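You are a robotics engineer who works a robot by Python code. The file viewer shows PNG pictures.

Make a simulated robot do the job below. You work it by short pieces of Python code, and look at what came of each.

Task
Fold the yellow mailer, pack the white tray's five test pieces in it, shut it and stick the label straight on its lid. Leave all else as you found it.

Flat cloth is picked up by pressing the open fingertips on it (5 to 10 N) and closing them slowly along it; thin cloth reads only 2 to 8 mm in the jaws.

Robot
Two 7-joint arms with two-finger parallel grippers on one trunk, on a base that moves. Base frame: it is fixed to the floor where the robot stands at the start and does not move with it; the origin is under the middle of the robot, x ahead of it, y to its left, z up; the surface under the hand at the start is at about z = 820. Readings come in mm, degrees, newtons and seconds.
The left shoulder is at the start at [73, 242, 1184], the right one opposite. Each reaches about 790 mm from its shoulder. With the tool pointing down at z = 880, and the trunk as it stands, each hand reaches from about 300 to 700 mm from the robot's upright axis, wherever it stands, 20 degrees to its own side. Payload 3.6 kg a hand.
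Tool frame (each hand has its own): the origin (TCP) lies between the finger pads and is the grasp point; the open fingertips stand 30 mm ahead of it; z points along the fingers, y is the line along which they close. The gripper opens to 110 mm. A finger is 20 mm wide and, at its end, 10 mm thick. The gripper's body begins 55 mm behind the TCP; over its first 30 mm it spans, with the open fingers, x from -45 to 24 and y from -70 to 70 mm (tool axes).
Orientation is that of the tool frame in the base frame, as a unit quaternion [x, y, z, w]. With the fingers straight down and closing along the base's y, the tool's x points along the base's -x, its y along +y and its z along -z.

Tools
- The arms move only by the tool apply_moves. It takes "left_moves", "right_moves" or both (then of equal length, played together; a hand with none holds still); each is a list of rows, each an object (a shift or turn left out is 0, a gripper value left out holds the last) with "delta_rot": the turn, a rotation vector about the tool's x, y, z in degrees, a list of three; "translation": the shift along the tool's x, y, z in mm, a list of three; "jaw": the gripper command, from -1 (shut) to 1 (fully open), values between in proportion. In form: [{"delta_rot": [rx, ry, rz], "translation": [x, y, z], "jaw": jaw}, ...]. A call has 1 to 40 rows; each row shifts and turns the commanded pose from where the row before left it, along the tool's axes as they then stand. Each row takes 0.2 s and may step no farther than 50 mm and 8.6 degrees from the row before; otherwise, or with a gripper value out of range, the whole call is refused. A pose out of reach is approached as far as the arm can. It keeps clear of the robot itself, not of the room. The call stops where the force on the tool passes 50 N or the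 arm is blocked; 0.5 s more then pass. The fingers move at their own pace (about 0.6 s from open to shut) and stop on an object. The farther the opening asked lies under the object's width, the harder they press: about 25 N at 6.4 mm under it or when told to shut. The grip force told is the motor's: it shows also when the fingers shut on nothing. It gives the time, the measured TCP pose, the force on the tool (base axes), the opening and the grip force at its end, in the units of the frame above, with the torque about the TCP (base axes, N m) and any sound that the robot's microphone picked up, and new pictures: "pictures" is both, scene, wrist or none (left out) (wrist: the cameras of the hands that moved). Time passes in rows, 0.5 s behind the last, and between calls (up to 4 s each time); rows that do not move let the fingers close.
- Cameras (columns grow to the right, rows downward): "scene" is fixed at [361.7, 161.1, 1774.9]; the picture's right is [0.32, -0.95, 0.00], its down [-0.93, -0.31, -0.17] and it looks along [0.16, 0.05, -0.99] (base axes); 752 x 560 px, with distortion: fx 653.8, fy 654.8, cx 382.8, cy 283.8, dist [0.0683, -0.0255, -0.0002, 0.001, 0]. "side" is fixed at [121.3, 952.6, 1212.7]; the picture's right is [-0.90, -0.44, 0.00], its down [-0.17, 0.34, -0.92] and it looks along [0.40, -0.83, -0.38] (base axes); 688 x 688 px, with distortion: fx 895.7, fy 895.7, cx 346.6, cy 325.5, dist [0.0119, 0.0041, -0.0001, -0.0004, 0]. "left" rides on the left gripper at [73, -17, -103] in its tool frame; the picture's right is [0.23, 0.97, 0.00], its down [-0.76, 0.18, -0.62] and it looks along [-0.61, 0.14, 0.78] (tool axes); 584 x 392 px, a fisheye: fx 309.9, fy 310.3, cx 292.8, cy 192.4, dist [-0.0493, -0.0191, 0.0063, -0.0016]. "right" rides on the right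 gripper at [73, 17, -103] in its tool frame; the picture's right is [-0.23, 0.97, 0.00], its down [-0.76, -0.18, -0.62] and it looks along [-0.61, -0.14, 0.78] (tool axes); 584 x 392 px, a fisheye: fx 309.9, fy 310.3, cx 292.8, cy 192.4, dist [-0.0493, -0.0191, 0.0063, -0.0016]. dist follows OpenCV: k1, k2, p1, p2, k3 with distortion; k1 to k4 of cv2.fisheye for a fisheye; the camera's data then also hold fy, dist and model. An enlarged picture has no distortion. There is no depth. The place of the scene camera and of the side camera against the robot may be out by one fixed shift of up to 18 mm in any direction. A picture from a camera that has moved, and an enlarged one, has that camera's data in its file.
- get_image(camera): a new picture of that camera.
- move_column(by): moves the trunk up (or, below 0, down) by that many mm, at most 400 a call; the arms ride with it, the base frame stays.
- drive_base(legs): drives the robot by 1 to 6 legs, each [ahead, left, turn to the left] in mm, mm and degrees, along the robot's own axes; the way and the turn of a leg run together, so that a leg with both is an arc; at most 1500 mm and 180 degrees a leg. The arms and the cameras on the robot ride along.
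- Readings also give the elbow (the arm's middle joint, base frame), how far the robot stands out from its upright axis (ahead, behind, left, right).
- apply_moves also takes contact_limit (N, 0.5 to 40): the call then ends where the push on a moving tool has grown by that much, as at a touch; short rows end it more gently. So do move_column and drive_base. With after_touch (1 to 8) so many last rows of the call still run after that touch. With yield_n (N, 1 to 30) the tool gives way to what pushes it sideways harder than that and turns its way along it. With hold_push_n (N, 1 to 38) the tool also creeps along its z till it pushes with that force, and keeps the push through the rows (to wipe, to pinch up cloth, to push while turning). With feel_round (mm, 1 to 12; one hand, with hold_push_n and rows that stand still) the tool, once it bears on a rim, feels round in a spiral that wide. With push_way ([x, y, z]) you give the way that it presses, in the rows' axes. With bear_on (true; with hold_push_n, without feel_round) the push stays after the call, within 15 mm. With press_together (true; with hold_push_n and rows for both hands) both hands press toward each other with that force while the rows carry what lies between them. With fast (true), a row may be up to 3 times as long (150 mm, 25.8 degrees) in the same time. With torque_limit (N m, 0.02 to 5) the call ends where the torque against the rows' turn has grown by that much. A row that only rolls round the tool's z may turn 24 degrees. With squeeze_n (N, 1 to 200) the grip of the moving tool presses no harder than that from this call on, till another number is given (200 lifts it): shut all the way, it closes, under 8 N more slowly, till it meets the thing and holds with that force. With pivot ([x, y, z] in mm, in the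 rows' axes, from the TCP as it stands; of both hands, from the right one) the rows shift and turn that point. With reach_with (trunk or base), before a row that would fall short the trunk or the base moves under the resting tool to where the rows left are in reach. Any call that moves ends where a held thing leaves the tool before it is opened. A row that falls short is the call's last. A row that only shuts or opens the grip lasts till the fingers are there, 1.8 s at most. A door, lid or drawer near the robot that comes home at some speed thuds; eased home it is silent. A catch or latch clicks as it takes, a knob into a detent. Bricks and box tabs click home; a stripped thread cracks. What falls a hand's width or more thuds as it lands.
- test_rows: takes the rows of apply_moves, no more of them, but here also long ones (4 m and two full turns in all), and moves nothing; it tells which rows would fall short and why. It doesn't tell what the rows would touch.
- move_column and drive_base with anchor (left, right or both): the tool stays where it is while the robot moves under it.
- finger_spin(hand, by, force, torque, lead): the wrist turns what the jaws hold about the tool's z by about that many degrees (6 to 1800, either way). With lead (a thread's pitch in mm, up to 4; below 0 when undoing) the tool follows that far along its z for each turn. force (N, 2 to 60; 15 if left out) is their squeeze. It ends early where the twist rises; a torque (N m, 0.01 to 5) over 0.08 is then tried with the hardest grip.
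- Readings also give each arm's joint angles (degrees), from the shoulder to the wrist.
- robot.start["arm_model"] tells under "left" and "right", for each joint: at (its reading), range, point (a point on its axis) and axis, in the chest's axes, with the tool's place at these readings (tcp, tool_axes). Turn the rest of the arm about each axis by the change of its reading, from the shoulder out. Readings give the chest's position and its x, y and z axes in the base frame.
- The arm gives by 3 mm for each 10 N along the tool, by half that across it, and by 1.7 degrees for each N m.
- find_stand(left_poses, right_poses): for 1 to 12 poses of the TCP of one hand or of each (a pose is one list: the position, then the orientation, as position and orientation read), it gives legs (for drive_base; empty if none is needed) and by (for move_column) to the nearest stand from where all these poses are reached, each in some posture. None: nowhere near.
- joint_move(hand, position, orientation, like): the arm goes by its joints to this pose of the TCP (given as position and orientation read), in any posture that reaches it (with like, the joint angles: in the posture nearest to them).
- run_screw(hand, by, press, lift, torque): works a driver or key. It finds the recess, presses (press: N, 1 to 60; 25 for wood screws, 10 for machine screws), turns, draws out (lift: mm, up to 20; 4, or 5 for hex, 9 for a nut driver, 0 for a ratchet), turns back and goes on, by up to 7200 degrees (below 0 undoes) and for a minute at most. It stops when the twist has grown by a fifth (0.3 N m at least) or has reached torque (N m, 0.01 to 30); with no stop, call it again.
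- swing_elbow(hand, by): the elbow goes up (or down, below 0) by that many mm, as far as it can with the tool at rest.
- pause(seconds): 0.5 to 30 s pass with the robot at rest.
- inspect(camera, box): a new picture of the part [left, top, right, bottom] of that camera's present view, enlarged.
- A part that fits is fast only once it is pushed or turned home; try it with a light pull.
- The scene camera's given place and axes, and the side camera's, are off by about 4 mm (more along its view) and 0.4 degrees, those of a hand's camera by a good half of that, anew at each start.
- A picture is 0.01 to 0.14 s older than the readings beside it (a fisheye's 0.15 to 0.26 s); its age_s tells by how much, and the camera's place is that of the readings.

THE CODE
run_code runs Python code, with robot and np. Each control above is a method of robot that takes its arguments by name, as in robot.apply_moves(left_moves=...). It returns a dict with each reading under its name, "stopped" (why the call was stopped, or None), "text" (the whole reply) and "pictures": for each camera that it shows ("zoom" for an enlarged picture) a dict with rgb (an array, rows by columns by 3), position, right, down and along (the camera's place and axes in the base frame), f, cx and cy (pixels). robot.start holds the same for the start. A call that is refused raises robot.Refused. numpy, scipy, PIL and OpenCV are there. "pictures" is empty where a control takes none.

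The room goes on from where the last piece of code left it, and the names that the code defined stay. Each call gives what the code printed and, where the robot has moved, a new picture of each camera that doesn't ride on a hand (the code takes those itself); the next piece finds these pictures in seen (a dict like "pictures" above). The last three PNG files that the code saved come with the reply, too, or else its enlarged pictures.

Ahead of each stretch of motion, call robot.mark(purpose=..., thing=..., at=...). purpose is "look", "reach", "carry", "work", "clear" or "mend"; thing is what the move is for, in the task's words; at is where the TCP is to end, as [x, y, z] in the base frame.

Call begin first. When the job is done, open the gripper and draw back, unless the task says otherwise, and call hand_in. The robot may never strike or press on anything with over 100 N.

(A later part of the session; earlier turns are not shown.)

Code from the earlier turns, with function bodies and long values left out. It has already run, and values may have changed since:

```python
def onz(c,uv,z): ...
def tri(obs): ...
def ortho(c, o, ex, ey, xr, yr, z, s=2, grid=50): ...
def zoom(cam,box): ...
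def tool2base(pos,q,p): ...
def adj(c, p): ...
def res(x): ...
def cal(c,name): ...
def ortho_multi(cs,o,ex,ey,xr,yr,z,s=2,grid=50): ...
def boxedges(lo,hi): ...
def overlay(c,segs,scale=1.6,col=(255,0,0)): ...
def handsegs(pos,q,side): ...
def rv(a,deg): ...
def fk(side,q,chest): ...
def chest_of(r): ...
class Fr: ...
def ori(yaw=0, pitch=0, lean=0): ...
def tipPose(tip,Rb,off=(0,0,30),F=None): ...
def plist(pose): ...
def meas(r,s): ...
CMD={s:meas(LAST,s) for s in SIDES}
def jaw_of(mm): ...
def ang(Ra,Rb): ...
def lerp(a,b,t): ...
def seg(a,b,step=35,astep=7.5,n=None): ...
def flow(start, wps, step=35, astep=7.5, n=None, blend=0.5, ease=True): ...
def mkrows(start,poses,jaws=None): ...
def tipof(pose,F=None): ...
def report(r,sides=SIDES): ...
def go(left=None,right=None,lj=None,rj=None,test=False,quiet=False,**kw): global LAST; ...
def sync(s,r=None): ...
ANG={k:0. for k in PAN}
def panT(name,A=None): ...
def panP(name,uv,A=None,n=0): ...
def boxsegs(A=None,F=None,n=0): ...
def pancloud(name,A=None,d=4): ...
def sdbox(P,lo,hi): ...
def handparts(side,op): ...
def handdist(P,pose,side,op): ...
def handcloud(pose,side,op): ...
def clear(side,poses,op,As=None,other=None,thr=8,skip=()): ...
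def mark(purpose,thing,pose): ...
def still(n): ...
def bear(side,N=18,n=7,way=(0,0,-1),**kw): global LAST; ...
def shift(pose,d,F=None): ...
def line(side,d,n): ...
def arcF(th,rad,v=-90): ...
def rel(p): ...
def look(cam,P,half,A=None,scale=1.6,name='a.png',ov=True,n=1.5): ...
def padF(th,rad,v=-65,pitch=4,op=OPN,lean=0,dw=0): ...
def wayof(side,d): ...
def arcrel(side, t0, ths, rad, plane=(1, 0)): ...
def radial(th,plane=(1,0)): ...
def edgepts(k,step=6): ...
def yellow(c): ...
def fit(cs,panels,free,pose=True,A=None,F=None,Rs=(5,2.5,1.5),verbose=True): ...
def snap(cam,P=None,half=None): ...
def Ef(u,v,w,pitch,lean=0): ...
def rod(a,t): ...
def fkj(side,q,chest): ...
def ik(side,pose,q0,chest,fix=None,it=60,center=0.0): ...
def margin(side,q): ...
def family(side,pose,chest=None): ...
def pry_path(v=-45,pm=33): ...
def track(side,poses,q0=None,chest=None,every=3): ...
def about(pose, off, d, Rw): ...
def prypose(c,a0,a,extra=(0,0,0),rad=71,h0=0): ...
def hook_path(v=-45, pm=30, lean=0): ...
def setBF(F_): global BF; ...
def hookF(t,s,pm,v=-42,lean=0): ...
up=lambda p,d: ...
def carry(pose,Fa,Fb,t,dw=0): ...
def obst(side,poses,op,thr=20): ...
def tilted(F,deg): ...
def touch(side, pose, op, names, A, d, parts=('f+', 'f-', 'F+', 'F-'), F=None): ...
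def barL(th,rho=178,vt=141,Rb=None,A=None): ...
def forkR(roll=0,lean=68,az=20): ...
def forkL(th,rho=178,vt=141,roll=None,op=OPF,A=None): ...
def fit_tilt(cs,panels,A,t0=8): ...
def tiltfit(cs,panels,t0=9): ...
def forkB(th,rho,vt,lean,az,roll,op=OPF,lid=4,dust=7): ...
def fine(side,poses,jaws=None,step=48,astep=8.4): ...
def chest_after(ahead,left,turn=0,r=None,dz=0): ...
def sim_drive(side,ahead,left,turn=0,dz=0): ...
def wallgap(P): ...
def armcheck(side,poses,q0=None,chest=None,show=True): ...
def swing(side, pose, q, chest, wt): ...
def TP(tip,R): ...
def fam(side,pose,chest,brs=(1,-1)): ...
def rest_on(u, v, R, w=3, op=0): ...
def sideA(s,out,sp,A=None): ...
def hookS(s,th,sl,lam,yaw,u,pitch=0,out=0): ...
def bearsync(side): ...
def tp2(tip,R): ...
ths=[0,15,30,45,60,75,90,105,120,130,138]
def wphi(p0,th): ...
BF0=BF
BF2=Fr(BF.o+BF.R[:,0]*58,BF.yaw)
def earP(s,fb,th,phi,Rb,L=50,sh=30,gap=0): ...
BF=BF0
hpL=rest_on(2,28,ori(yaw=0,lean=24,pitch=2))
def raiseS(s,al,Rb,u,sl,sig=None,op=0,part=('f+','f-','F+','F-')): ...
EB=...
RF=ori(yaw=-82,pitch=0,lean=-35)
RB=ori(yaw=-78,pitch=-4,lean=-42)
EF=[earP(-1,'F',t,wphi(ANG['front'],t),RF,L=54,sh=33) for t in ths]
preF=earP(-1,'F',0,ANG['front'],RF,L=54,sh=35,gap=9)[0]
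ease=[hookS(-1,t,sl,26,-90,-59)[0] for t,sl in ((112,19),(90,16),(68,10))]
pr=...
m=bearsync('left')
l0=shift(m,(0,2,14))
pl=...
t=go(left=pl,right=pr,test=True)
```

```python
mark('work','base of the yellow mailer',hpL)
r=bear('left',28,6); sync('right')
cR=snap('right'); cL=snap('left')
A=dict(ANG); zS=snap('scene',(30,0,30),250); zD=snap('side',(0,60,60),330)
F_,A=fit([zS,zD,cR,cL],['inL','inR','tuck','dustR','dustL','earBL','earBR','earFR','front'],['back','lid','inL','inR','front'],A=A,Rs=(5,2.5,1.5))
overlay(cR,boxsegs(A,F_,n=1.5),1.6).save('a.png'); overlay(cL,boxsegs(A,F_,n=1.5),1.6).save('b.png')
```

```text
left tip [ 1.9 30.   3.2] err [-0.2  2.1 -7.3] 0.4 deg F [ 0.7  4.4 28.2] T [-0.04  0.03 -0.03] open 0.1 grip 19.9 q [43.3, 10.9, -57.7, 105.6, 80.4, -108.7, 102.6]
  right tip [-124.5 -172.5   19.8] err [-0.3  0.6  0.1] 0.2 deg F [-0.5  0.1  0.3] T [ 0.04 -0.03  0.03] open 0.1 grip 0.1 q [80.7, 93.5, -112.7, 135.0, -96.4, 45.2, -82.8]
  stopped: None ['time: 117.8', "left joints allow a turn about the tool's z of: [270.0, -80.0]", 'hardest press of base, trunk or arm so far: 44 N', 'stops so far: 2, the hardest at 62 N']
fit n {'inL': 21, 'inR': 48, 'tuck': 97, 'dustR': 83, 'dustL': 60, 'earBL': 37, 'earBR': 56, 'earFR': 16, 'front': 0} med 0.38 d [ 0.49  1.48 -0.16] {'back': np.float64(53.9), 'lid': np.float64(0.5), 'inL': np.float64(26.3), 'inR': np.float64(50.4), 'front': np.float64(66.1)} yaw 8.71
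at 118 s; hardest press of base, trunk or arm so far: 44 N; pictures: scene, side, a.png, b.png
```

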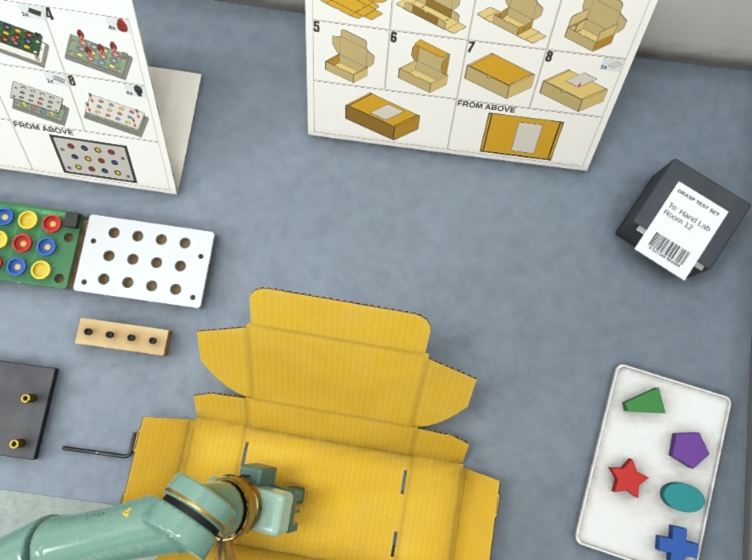

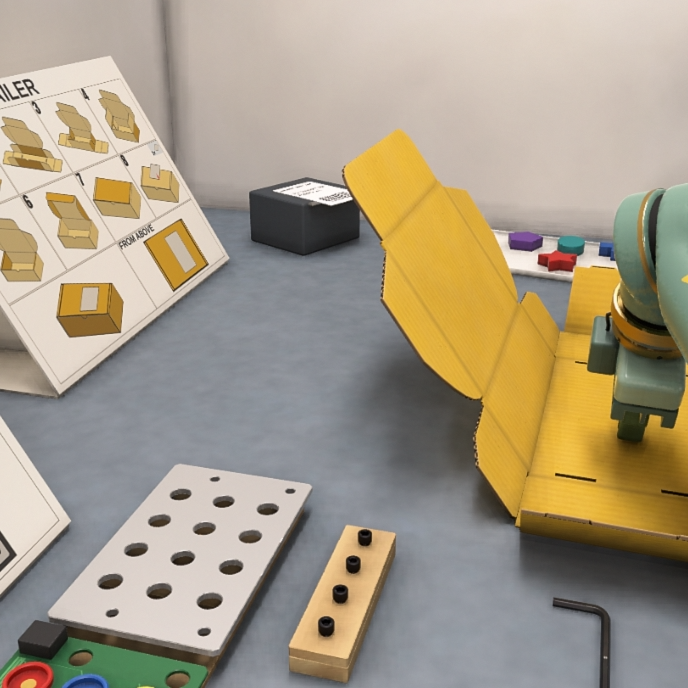

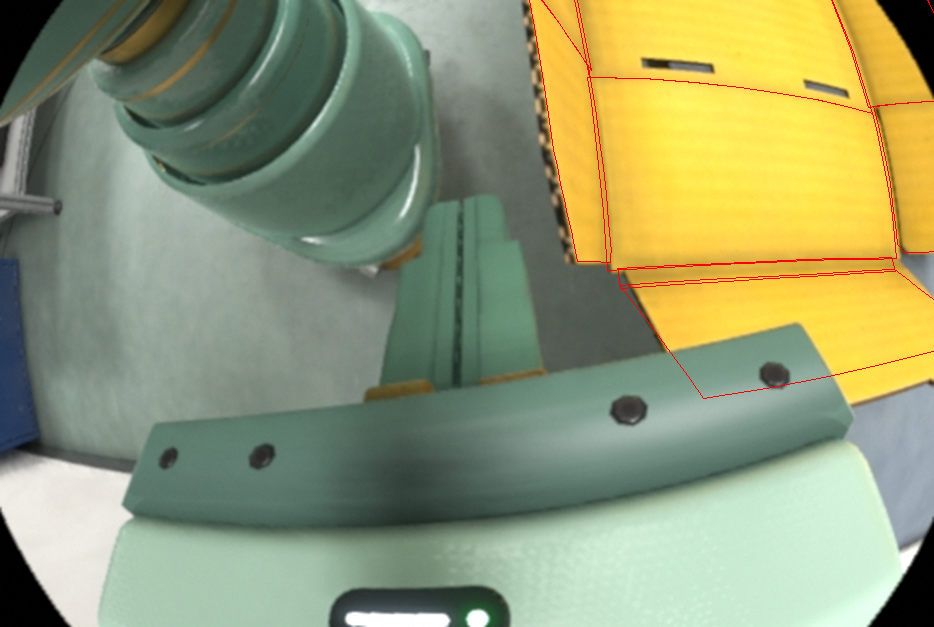

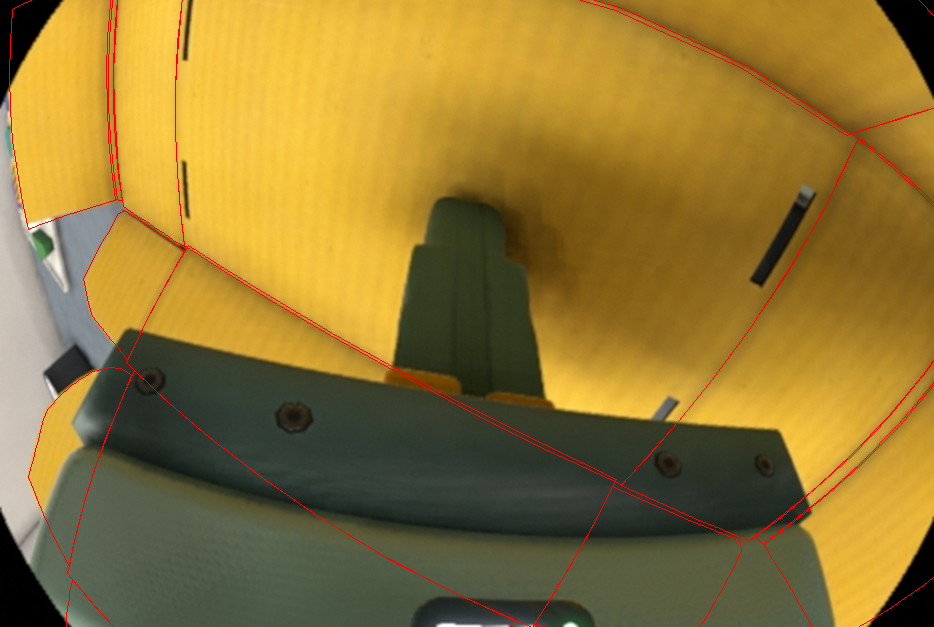

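```python
setBF(F_); ANG.update(back=53.9,lid=0.5,front=65.5,spL=18,inL=26.3,spR=30,inR=36)
ths=[0,15,30,45,60,75,90,105,118,129,138]
EF=[earP(-1,'F',t,wphi(ANG['front'],t),RF,L=54,sh=33) for t in ths]
pa=[p for p,_ in EF]
clear('right',pa,0,[a for _,a in EF],other=(CMD['left'],0),thr=10,skip=('earFR',)); armcheck('right',pa)
pa=flow(CMD['right'],pa,step=17,blend=0.3)
print(len(pa))
mark('work','front right ear of the yellow mailer',pa[-1])
r=go(right=pa+[pa[-1]]); report(r,['left'])
cR=snap('right'); cL=snap('left'); A=dict(EF[-1][1])
overlay(cR,boxsegs(A,n=0),1.6).save('a.png'); overlay(cL,boxsegs(A,n=0),1.6).save('b.png')
```

```text
box in table frame [-138.    64.3    0. ] 8.74
clear right {'hand': (101.2, 10), ('inR', 'F+'): (9.5, 1)}
arm right wall gap 38 table gap 165 joint margin 11 err 0.000 end q [  76.   71.  -96.  131. -107.   52.  -58.] elbow TF [-342. -376.  313.]
11
  right tip [-48.7 -82.5  46. ] err [ 2.1 -0.4  0.6] 0.3 deg F [-0.1 -0.4  0.1] T [-0.   -0.02 -0.02] open 0.1 grip 0.1 q [89.0, 70.7, -110.3, 131.1, -103.3, 46.1, -56.3]
  stopped: None ['time: 121.1', "right joints allow a turn about the tool's z of: [230.0, -120.0]", 'hardest press of base, trunk or arm so far: 44 N', 'stops so far: 2, the hardest at 62 N']
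  left tip [ 1.3 28.9  3.2] err [0. 0. 0.] 0.0 deg F [ 1.2  3.  26.5] T [-0.06  0.03 -0.02] open 0.1 grip 19.4 q [43.1, 10.9, -57.7, 105.4, 80.2, -108.5, 102.3]
  stopped: None ['time: 121.1', "right joints allow a turn about the tool's z of: [230.0, -120.0]", 'hardest press of base, trunk or arm so far: 44 N', 'stops so far: 2, the hardest at 62 N']
at 121 s; hardest press of base, trunk or arm so far: 44 N; pictures: scene, side, a.png, b.png
```

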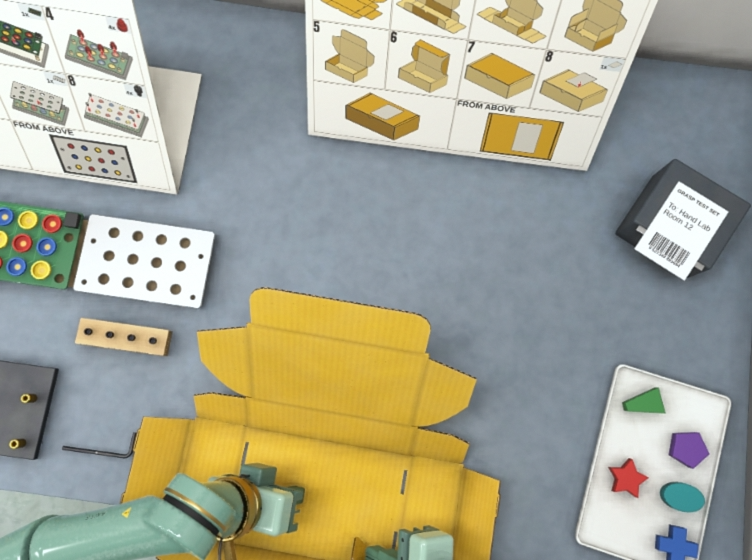

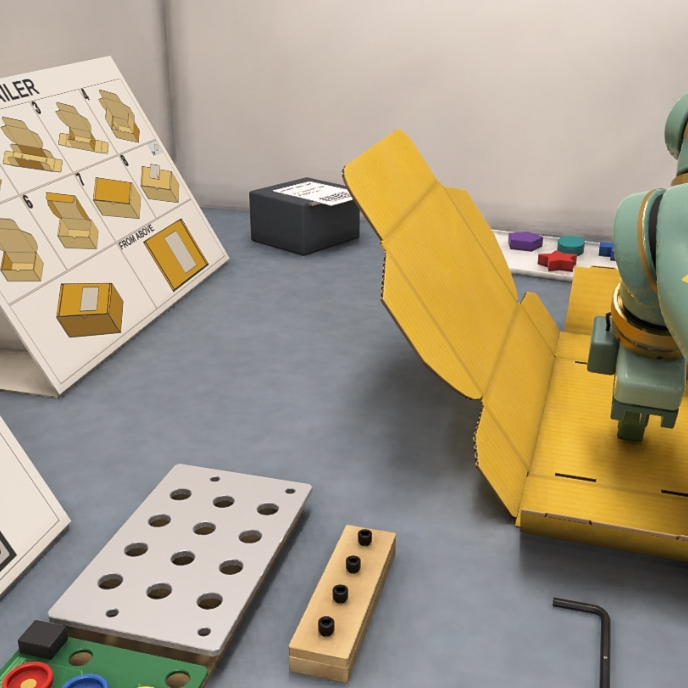

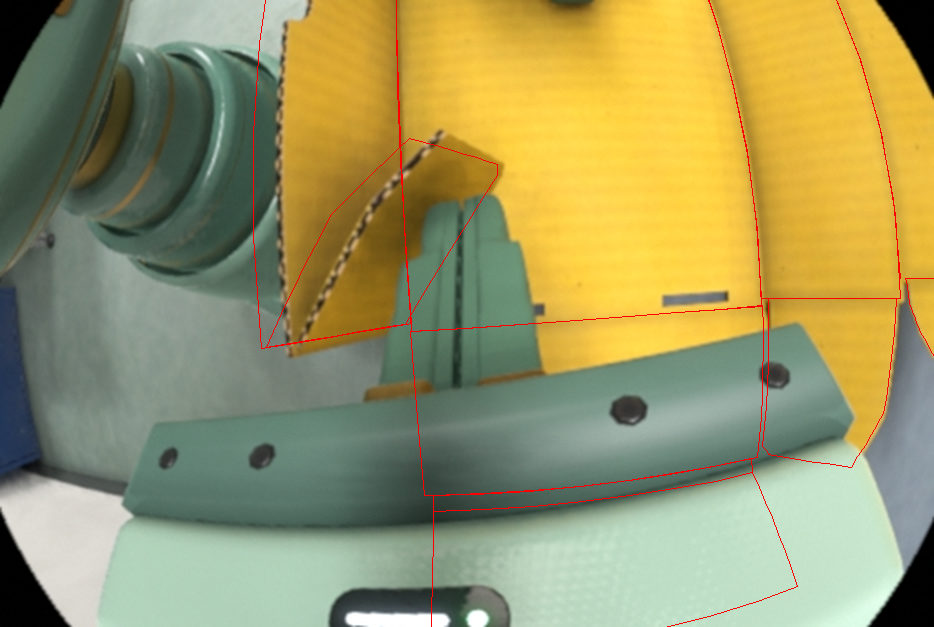

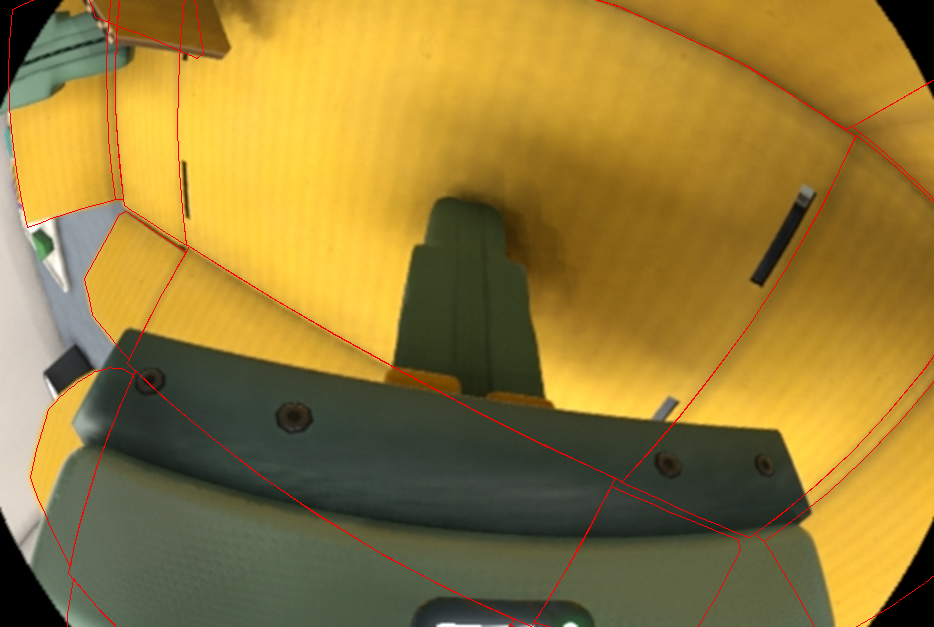

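```python
A=dict(ANG,front=68,earFR=137)
_,A=fit([cR,cL],['earFR','front'],['front','earFR'],A=A,pose=False,Rs=(5,2.5,1.5))
sync('right')
E2=[earP(-1,'F',t,A['front']-k,RF,L=54,sh=33) for t,k in ((145,1),(152,2),(158,3))]
print([tipof(p).round(1) for p,_ in E2],tipof(CMD['right']).round(1))
clear('right',[p for p,_ in E2],0,[a for _,a in E2],thr=10,skip=('earFR',))
r=go(right=[p for p,_ in E2],contact_limit=3)
cR=snap('right'); cL=snap('left')
_,A=fit([cR,cL],['earFR','front'],['front','earFR'],A=dict(A,earFR=152,front=A['front']-3),pose=False,Rs=(7,4,2.5,1.5))
overlay(cR,boxsegs(A,n=0),1.6).save('a.png')
```

```text
fit n {'earFR': 6, 'front': 12} med 0.1 d  {'front': np.float64(69.8), 'earFR': np.float64(141.9)} yaw 8.74
[array([-47.6, -77.7,  40.4]), array([-53.6, -73. ,  39.4]), array([-59. , -69.2,  38.5])] [-48.7 -82.5  46. ]
clear right {}
  right tip [-59.3 -68.8  38.2] err [-0.2  0.4 -0.3] 0.1 deg F [-0.  -0.3  0.2] T [ 0.01  0.04 -0.02] open 0.1 grip 0.0 q [87.2, 68.8, -110.6, 132.7, -108.9, 44.6, -49.9]
  stopped: None ['time: 122.4', "right joints allow a turn about the tool's z of: [230.0, -130.0]", 'hardest press of base, trunk or arm so far: 44 N', 'stops so far: 2, the hardest at 62 N']
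fit n {'earFR': 7, 'front': 14} med 0.12 d  {'front': np.float64(61.7), 'earFR': np.float64(154.4)} yaw 8.74
at 122 s; hardest press of base, trunk or arm so far: 44 N; pictures: scene, side, a.png
```

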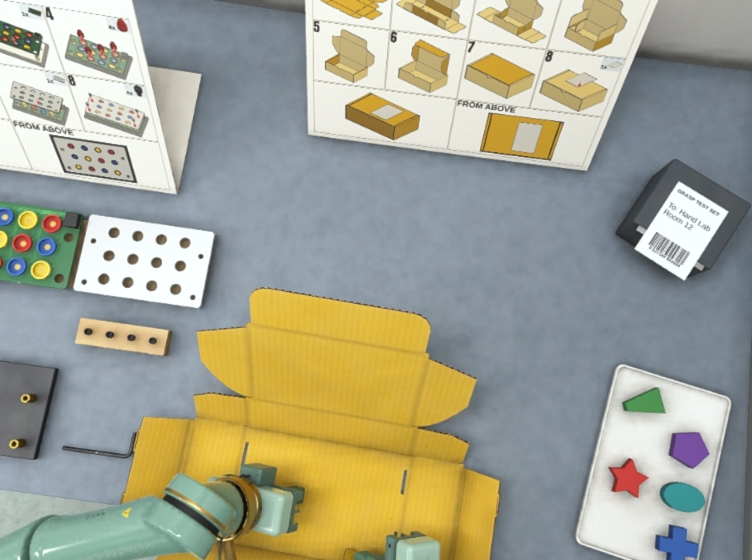

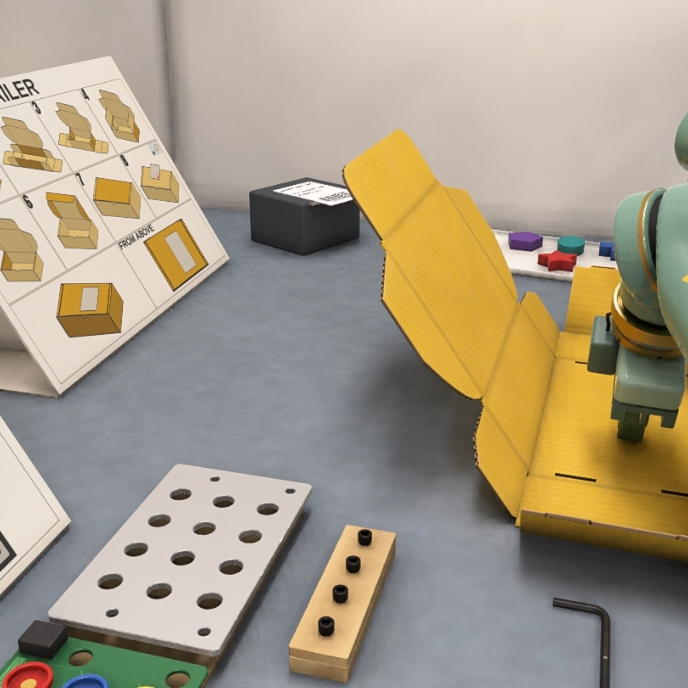

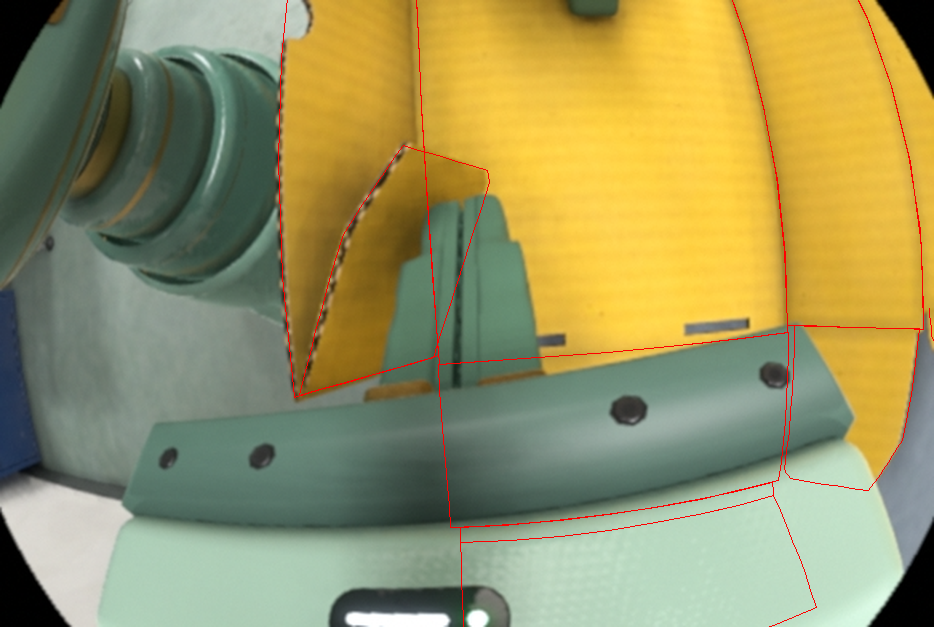

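```python
ANG.update(front=63,earFR=79)
def wphi(p0,th): return p0+(9*np.cos(np.radians(th))*min(1,th/15) if th<90 else 3*np.cos(np.radians(th)))
ths=[0,15,30,45,60,75,90,105,118,130,140,148,154]
shs=[34,34,34,33,33,32,31,30,29,28,27,26,26]
lns=[42,42,42,42,42,42,42,42,43,44,46,48,50]
pts=[-4,-4,-4,-4,-3,-2,0,0,0,0,0,0,0]
EB=[earP(-1,'B',t,wphi(ANG['back'],t),ori(yaw=-78,pitch=pt,lean=-ln),L=54,sh=sh) for t,sh,ln,pt in zip(ths,shs,lns,pts)]
clear('right',[p for p,_ in EB],0,[a for _,a in EB],other=(CMD['left'],0),thr=10,skip=('earBR',))
preB=earP(-1,'B',0,ANG['back'],RB,L=54,sh=38,gap=8)[0]
ret=[earP(-1,'F',t,63,RF,L=54,sh=36,gap=g)[0] for t,g in ((130,1),(100,3))]
wp=ret+[tipPose((-12,-150,62),RF),tipPose((70,-186,72),RB),tipPose((128,-196,60),RB),shift(preB,(7,-6,10)),preB]
pa=flow(CMD['right'],wp,step=34,blend=0.45)
print([tipof(p).round(0) for p in pa]); dense=flow(CMD['right'],pa,step=6,blend=0)
clear('right',dense,0,thr=9,skip=('earFR',)); clear('right',dense[14:],0,thr=9); obst('right',dense,0); q=armcheck('right',pa); armcheck('right',[p for p,_ in EB],q)
print([tipof(p).round(0) for p,_ in EB])
pb=flow(pa[-1],[p for p,_ in EB],step=18,blend=0.3)
go(right=pa+pb,test=True);
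```

```text
clear right {'table': (6.0, 0), 'hand': (95.7, 12), ('inR', 'F-'): (6.5, 2)}
[array([-50., -82.,  45.]), array([ -42., -113.,   52.]), array([ -23., -139.,   59.]), array([   4., -157.,   64.]), array([  34., -170.,   68.]), array([  64., -182.,   70.]), array([  96., -190.,   67.]), array([ 126., -193.,   55.]), array([ 137., -182.,   26.]), array([ 131., -174.,   12.])]
clear right {('earBR', 'f-'): (7.8, 43), ('earBR', 'F-'): (7.4, 50), 'table': (4.6, 50)}
clear right {('earFR', 'f+'): (6.9, 0), ('earFR', 'f-'): (3.0, 0), ('earBR', 'f-'): (7.8, 29), ('earBR', 'F-'): (7.4, 36), 'table': (4.6, 36)}
obst right {'table': (4.6, 50)}
arm right wall gap 53 table gap 123 joint margin 13 err 0.000 end q [  78.   53.  -94.   70.  -70.   75. -124.] elbow TF [-260. -320.  289.]
arm right wall gap 75 table gap 125 joint margin 37 err 0.000 end q [ 68.  59. -85. 101. -74.  52. -97.] elbow TF [-297. -342.  274.]
[array([ 122., -174.,   14.]), array([  99., -175.,   29.]), array([  81., -169.,   38.]), array([  71., -161.,   42.]), array([  62., -151.,   48.]), array([  54., -138.,   50.]), array([  50., -125.,   52.]), array([  47., -112.,   50.]), array([  49., -100.,   49.]), array([ 52., -87.,  46.]), array([ 56., -77.,  44.]), array([ 59., -70.,  43.]), array([ 63., -65.,  41.])]
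test 21 rows: every row is in reach
at 122 s; hardest press of base, trunk or arm so far: 44 N; pictures: scene, side
```

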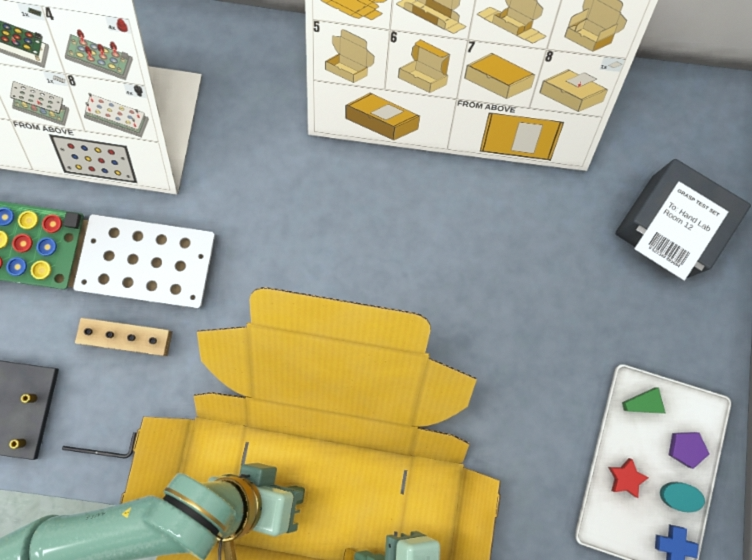

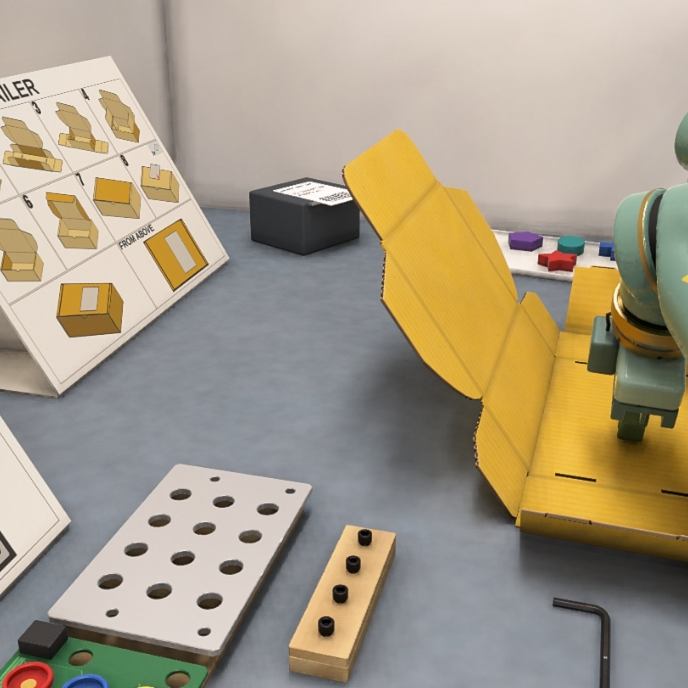

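```python
wp=ret+[tipPose((-12,-150,62),RF),tipPose((70,-186,72),RB),tipPose((130,-196,61),RB),shift(preB,(9,-5,13)),shift(preB,(2,0,6))]
pa=flow(CMD['right'],wp,step=34,blend=0.45)
pb=flow(pa[-1],[shift(EB[0][0],(3,0,6))]+[p for p,_ in EB[1:]],step=18,blend=0.3,ease=False)
mark('work','back right ear of the yellow mailer',pb[-1])
r=go(right=pa+pb+[pb[-1]]); report(r,['left'])
cR=snap('right'); cL=snap('left'); A=dict(EB[-1][1]); zS=snap('scene',(30,-40,30),200); zD=snap('side',(0,60,60),330)
F_,A=fit([zS,zD,cR,cL],['inL','tuck','dustR','dustL','earBL','earBR','earFR','front'],['back','lid','front','earFR','earBR'],A=A,Rs=(9,5,2.5,1.5))
overlay(cR,boxsegs(A,F_,n=0),1.6).save('a.png'); overlay(zS,boxsegs(A,F_,n=0),1.5).save('b.png')
```

```text
right tip [ 63.  -64.5  39.6] err [ 0.4  0.9 -1.1] 0.2 deg F [-0.2 -0.6  0.5] T [-0.01 -0.01  0.04] open 0.1 grip 0.0 q [80.7, 58.8, -100.7, 101.4, -62.8, 45.5, -100.8]
  stopped: None ['time: 126.8', "right joints allow a turn about the tool's z of: [310.0, -70.0]", 'hardest press of base, trunk or arm so far: 44 N', 'stops so far: 2, the hardest at 62 N']
  left tip [ 1.3 28.8  3.2] err [-0.  -0.1  0. ] 0.0 deg F [ 0.2  3.1 28.1] T [-0.05  0.04 -0.01] open 0.1 grip 19.2 q [43.0, 10.9, -57.7, 105.2, 80.0, -108.3, 102.1]
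  stopped: None ['time: 126.8', "right joints allow a turn about the tool's z of: [310.0, -70.0]", 'hardest press of base, trunk or arm so far: 44 N', 'stops so far: 2, the hardest at 62 N']
fit n {'inL': 9, 'tuck': 98, 'dustR': 80, 'dustL': 60, 'earBL': 37, 'earBR': 14, 'earFR': 21, 'front': 23} med 0.21 d [-0.8   0.85 -0.14] {'back': np.float64(53.2), 'lid': np.float64(1.1), 'front': np.float64(60.4), 'earFR': np.float64(79.5), 'earBR': np.float64(157.4)} yaw 8.59
at 127 s; hardest press of base, trunk or arm so far: 44 N; pictures: scene, side, a.png, b.png
```

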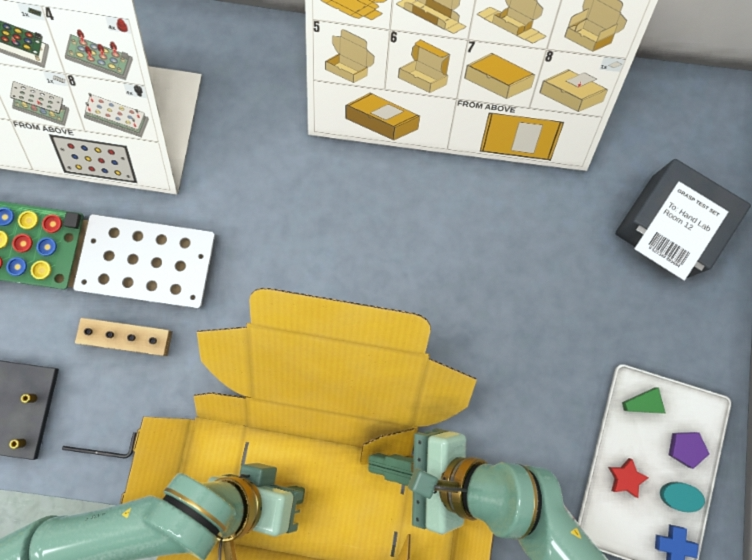

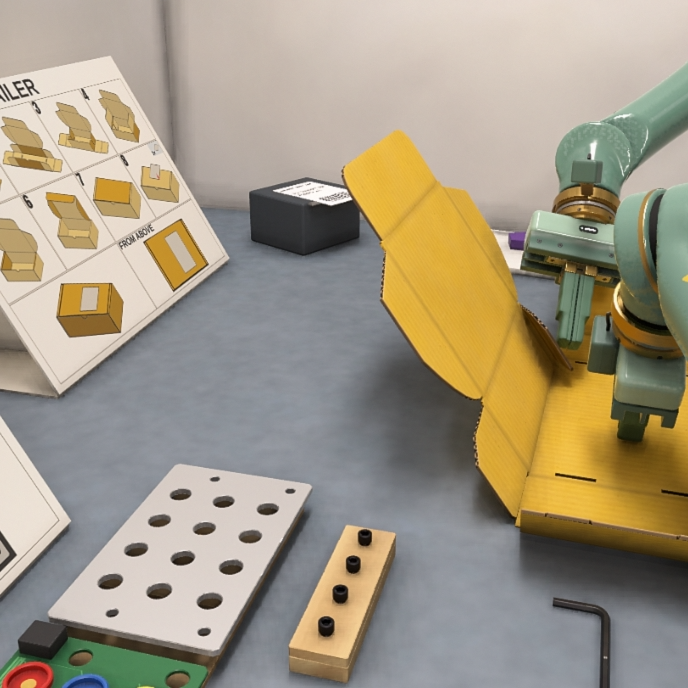

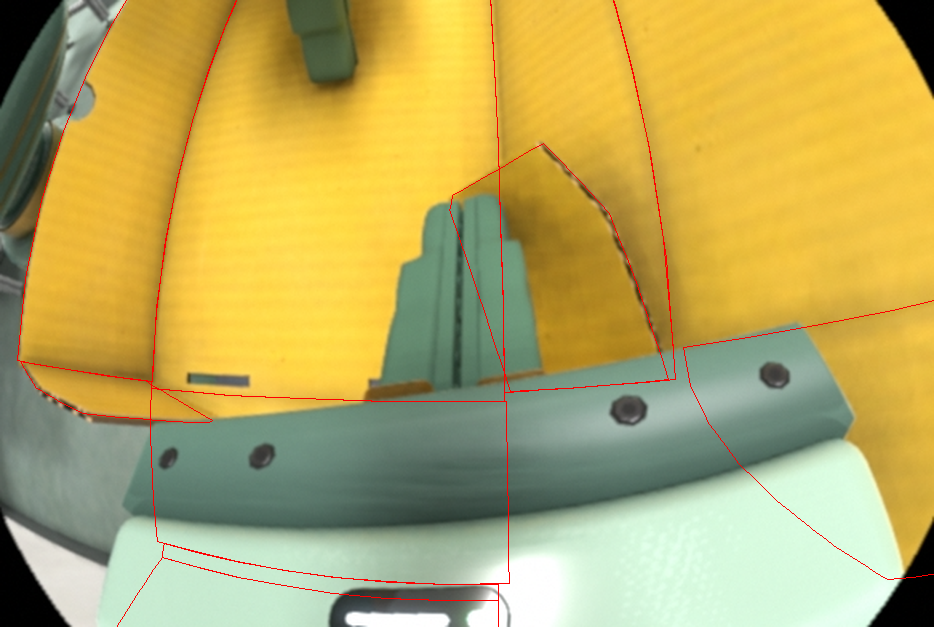

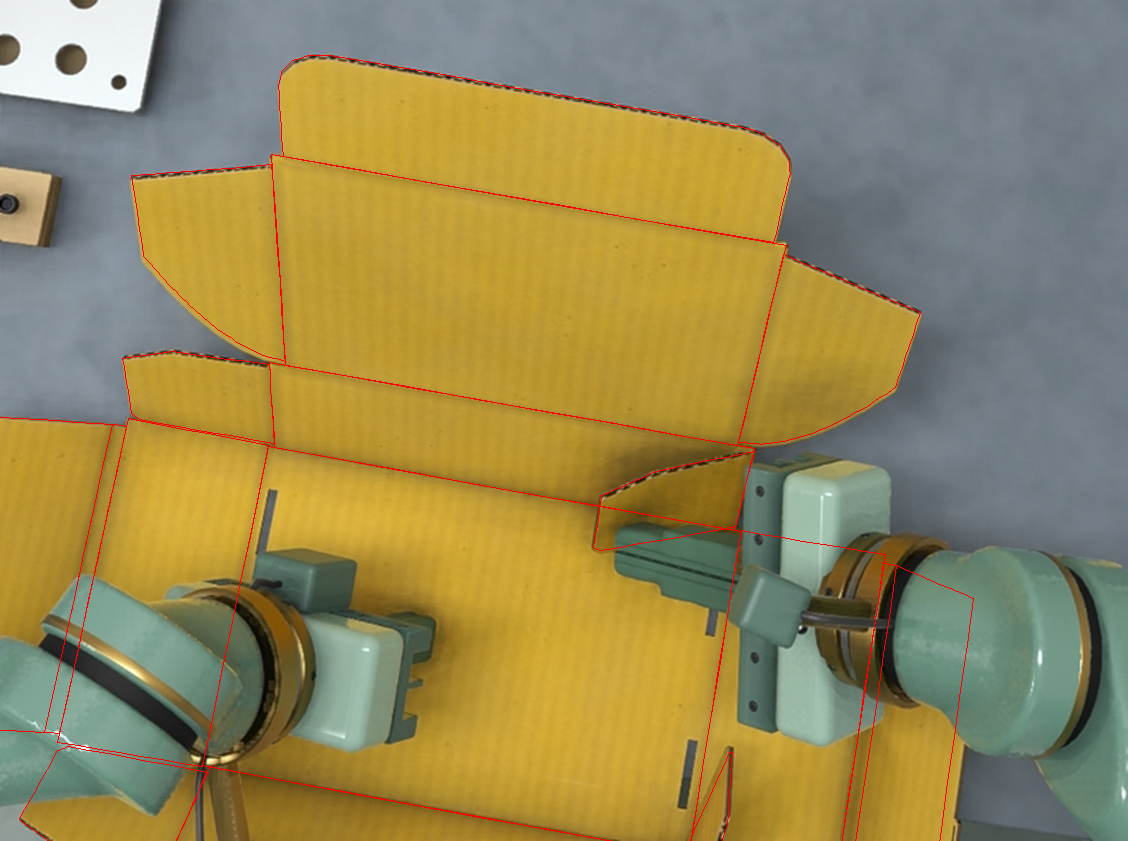

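```python
setBF(F_); ANG.update(back=53.2,lid=1.0,front=60.4,earFR=79.5,earBR=81)
RH=ori(yaw=-86,pitch=0,lean=-38)
def raiseS(s,al,Rb,u,sl,sig,op=0):
    side='left' if s>0 else 'right'; k='L' if s>0 else 'R'; z=Rb[:,2]
    lam=np.degrees(np.arctan2(-s*z[1],-z[2]))
    A=dict(ANG); A['out'+k]=al; A['sp'+k]=sig*0.45; A['in'+k]=sig*0.55
    dd=np.array([0,-s*np.cos(np.radians(lam)),np.sin(np.radians(lam))])
    if al<=90-lam:
        E=panP('sp'+k,(u,s*194),A,-1.5); p=tipPose(E+z*sl-dd*14,Rb); d=dd
    else:
        d=panT('out'+k,A)[0][:,2]; E=panP('out'+k,(u,s*(190.5-sl)),A,-1.5)
        w=max((Rb@np.array([x,y,0]))@dd for x in(-10,10) for y in(-10,10)); p=tipPose(E-dd*w-d*3,Rb)
    return touch(side,p,0,['out'+k,'sp'+k],A,d),A
tabO=[(0,16,-58),(6,15,-58),(13,14,-58),(21,14,-58),(31,14,-57),(42,15,-55),(53,13,-52),(64,14,-49),(75,15,-46),(86,15,-43),(96,15,-40)]
OR=[raiseS(-1,al,RH,u,sl,66) for al,sl,u in tabO]
print([tipof(p).round(0) for p,_ in OR])
clear('right',[p for p,_ in OR],0,[a for _,a in OR],other=(CMD['left'],0),thr=6); obst('right',[p for p,_ in OR],0)
clear('left',[CMD['left']]*len(OR),0,[a for _,a in OR],thr=30,skip=('base',))
ret=[earP(-1,'B',t,54,ori(yaw=-78,lean=-ln),L=56,sh=34,gap=g)[0] for t,g,ln in ((130,1,46),(100,3,42))]
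wp=ret+[tipPose((28,-160,72),RH),tipPose((-15,-232,98),RH),tipPose((-54,-252,60),RH),shift(OR[0][0],(0,-14,16)),shift(OR[0][0],(0,-4,0))]
pa=flow(CMD['right'],wp,step=36,blend=0.45)
print([tipof(p).round(0) for p in pa]); dense=flow(CMD['right'],pa,step=6,blend=0)
clear('right',dense,0,thr=9,skip=('earBR',)); obst('right',dense,0); q=armcheck('right',pa); armcheck('right',[p for p,_ in OR],q)
go(right=pa+[p for p,_ in OR],test=True);
```

```text
box in table frame [-138.8   64.8    0. ] 8.62
[array([ -58., -194.,  -18.]), array([ -58., -194.,   -9.]), array([ -58., -193.,    1.]), array([ -58., -189.,   11.]), array([ -57., -184.,   23.]), array([ -55., -175.,   33.]), array([ -52., -164.,   41.]), array([ -49., -153.,   46.]), array([ -46., -143.,   49.]), array([ -43., -133.,   51.]), array([ -40., -123.,   51.])]
clear right {('outR', 'f+'): (0.0, 4), ('outR', 'f-'): (0.3, 10), ('spR', 'f+'): (0.0, 0), ('spR', 'f-'): (0.7, 0), ('spR', 'F+'): (3.7, 0), ('spR', 'F-'): (3.8, 0), ('inR', 'f+'): (0.0, 0), ('inR', 'f-'): (0.7, 0), ('inR', 'F+'): (0.2, 0), ('inR', 'F-'): (1.1, 0), ('inR', 'body'): (-0.6, 0), 'table': (-24.7, 0), 'hand': (134.6, 10), ('earFR', 'f+'): (-6.0, 10), ('earFR', 'f-'): (-6.3, 10), ('earFR', 'F+'): (-1.0, 10), ('earFR', 'F-'): (-0.1, 10)}
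obst right {'table': (3.4, 0)}
clear left {'table': (-1.3, 0)}
[array([ 56., -79.,  48.]), array([  48., -112.,   55.]), array([  36., -142.,   65.]), array([  22., -170.,   76.]), array([   5., -198.,   86.]), array([ -12., -225.,   93.]), array([ -35., -242.,   78.]), array([ -53., -244.,   51.]), array([ -56., -226.,   23.]), array([ -58., -207.,   -4.]), array([ -58., -198.,  -18.])]
clear right {('inR', 'f+'): (1.7, 53), ('inR', 'f-'): (2.4, 53), 'table': (-24.7, 56), ('spR', 'f+'): (1.7, 53), ('spR', 'f-'): (2.4, 53), ('inR', 'F+'): (4.0, 56), ('inR', 'F-'): (4.9, 56), ('outR', 'f+'): (4.9, 54), ('outR', 'f-'): (5.6, 54), ('inR', 'body'): (2.8, 56), ('spR', 'F+'): (6.8, 56), ('spR', 'F-'): (7.3, 56)}
obst right {'table': (3.5, 56)}
arm right wall gap 38 table gap 105 joint margin 28 err 0.000 end q [  73.   83. -105.  115.  -77.   45.  -98.] elbow TF [-401. -395.  328.]
arm right wall gap 42 table gap 105 joint margin 17 err 0.000 end q [ 72.  78. -91. 127. -93.  52. -71.] elbow TF [-375. -389.  322.]
test 22 rows: every row is in reach
at 127 s; hardest press of base, trunk or arm so far: 44 N; pictures: scene, side
```

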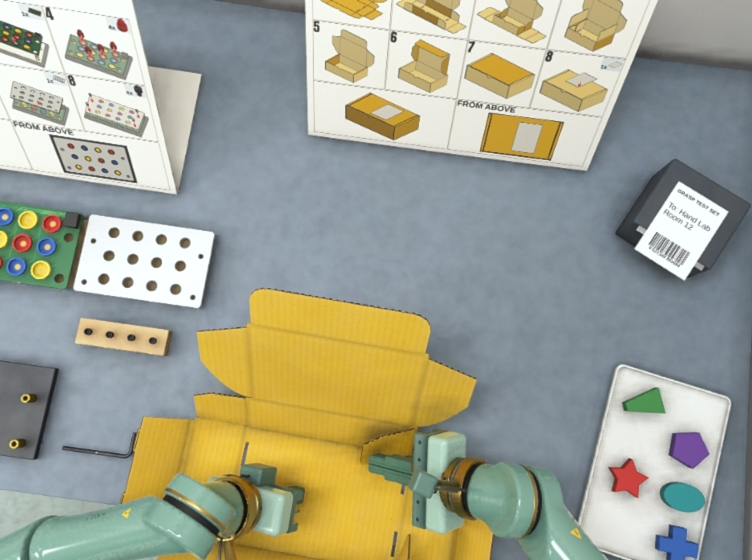

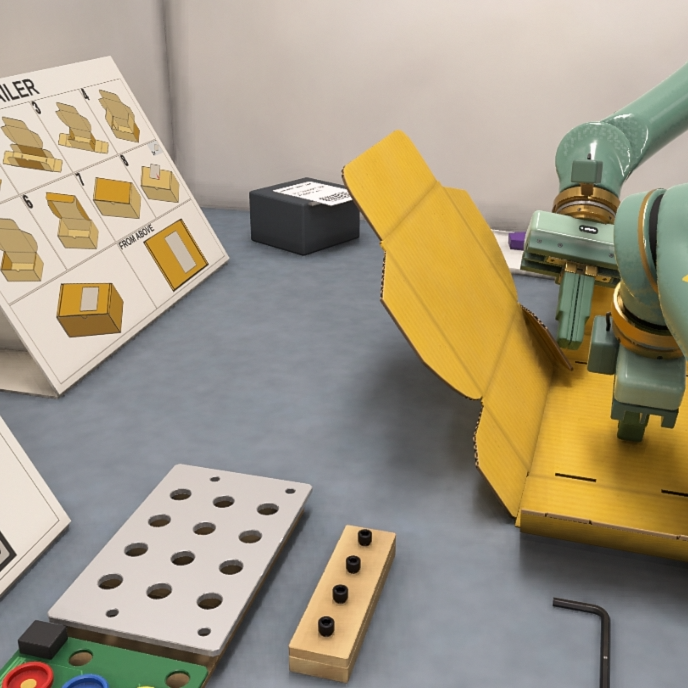

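```python
RH=ori(yaw=-86,pitch=0,lean=-45)
tabO=[(0,15,-61),(6,14,-61),(13,14,-61),(21,14,-61),(31,14,-60),(42,15,-57),(53,12,-54),(64,13,-51),(75,14,-48),(86,14,-45),(96,14,-42)]
OR=[raiseS(-1,al,RH,u,sl,66) for al,sl,u in tabO]
clear('right',[p for p,_ in OR],0,[a for _,a in OR],other=(CMD['left'],0),thr=6,skip=('earFR','spR','outR')); obst('right',[p for p,_ in OR],0)
wp=ret+[tipPose((28,-160,74),RH),tipPose((-15,-232,100),RH),tipPose((-57,-252,58),RH),shift(OR[0][0],(0,-17,14)),shift(OR[0][0],(0,-4,-1))]
pa=flow(CMD['right'],wp,step=36,blend=0.45)
dense=flow(CMD['right'],pa,step=6,blend=0)
clear('right',dense,0,thr=9,skip=('earBR','spR','outR')); obst('right',dense,0); q=armcheck('right',pa); armcheck('right',[p for p,_ in OR],q)
pb=[p for p,_ in OR]
t=go(right=pa+pb,test=True)
if 'every row' in t['text']:
    mark('work','right side wall of the yellow mailer',pb[-1])
    r=go(right=pa+pb+[pb[-1]]); report(r,['left'])
    cR=snap('right'); cL=snap('left'); A=dict(OR[-1][1],earFR=100,earBR=100)
    overlay(cR,boxsegs(A,n=0),1.6).save('a.png'); overlay(cL,boxsegs(A,n=0),1.6).save('b.png'); look('side',(0,-100,60),120,A,1.3,'c.png',ov=False)
```

```text
clear right {('inR', 'f+'): (0.0, 0), ('inR', 'f-'): (0.7, 2), ('inR', 'F+'): (1.4, 0), ('inR', 'F-'): (2.0, 0), 'table': (-24.4, 0), 'hand': (133.6, 10)}
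obst right {'table': (6.4, 0)}
clear right {('inR', 'f+'): (2.4, 54), ('inR', 'f-'): (3.1, 54), 'table': (-25.4, 57), ('inR', 'F+'): (5.3, 57), ('inR', 'F-'): (6.1, 57)}
obst right {'table': (6.5, 57)}
arm right wall gap 38 table gap 88 joint margin 32 err 0.000 end q [  68.   83. -103.  111.  -62.   45. -114.] elbow TF [-403. -395.  324.]
arm right wall gap 41 table gap 89 joint margin 20 err 0.000 end q [ 68.  79. -90. 124. -80.  47. -83.] elbow TF [-385. -391.  320.]
test 22 rows: every row is in reach
  right tip [ -42.5 -120.    52.3] err [-0.4  1.   1.3] 0.6 deg F [-0.6 -2.2 -1.3] T [-0.08  0.03  0.02] open 0.1 grip 0.0 q [82.7, 78.9, -106.4, 123.8, -77.2, 43.9, -83.8]
  stopped: None ['time: 131.6', "right joints allow a turn about the tool's z of: [260.0, -80.0]", 'hardest press of base, trunk or arm so far: 44 N', 'stops so far: 2, the hardest at 62 N']
  left tip [ 2.  28.3  3.2] err [-0.  -0.2  0. ] 0.0 deg F [ 0.6  4.3 28.3] T [-0.05  0.04 -0.02] open 0.1 grip 19.4 q [42.7, 10.9, -57.6, 104.8, 79.6, -107.8, 101.5]
  stopped: None ['time: 131.6', "right joints allow a turn about the tool's z of: [260.0, -80.0]", 'hardest press of base, trunk or arm so far: 44 N', 'stops so far: 2, the hardest at 62 N']
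at 132 s; hardest press of base, trunk or arm so far: 44 N; pictures: scene, side, a.png, b.png, c.png
```

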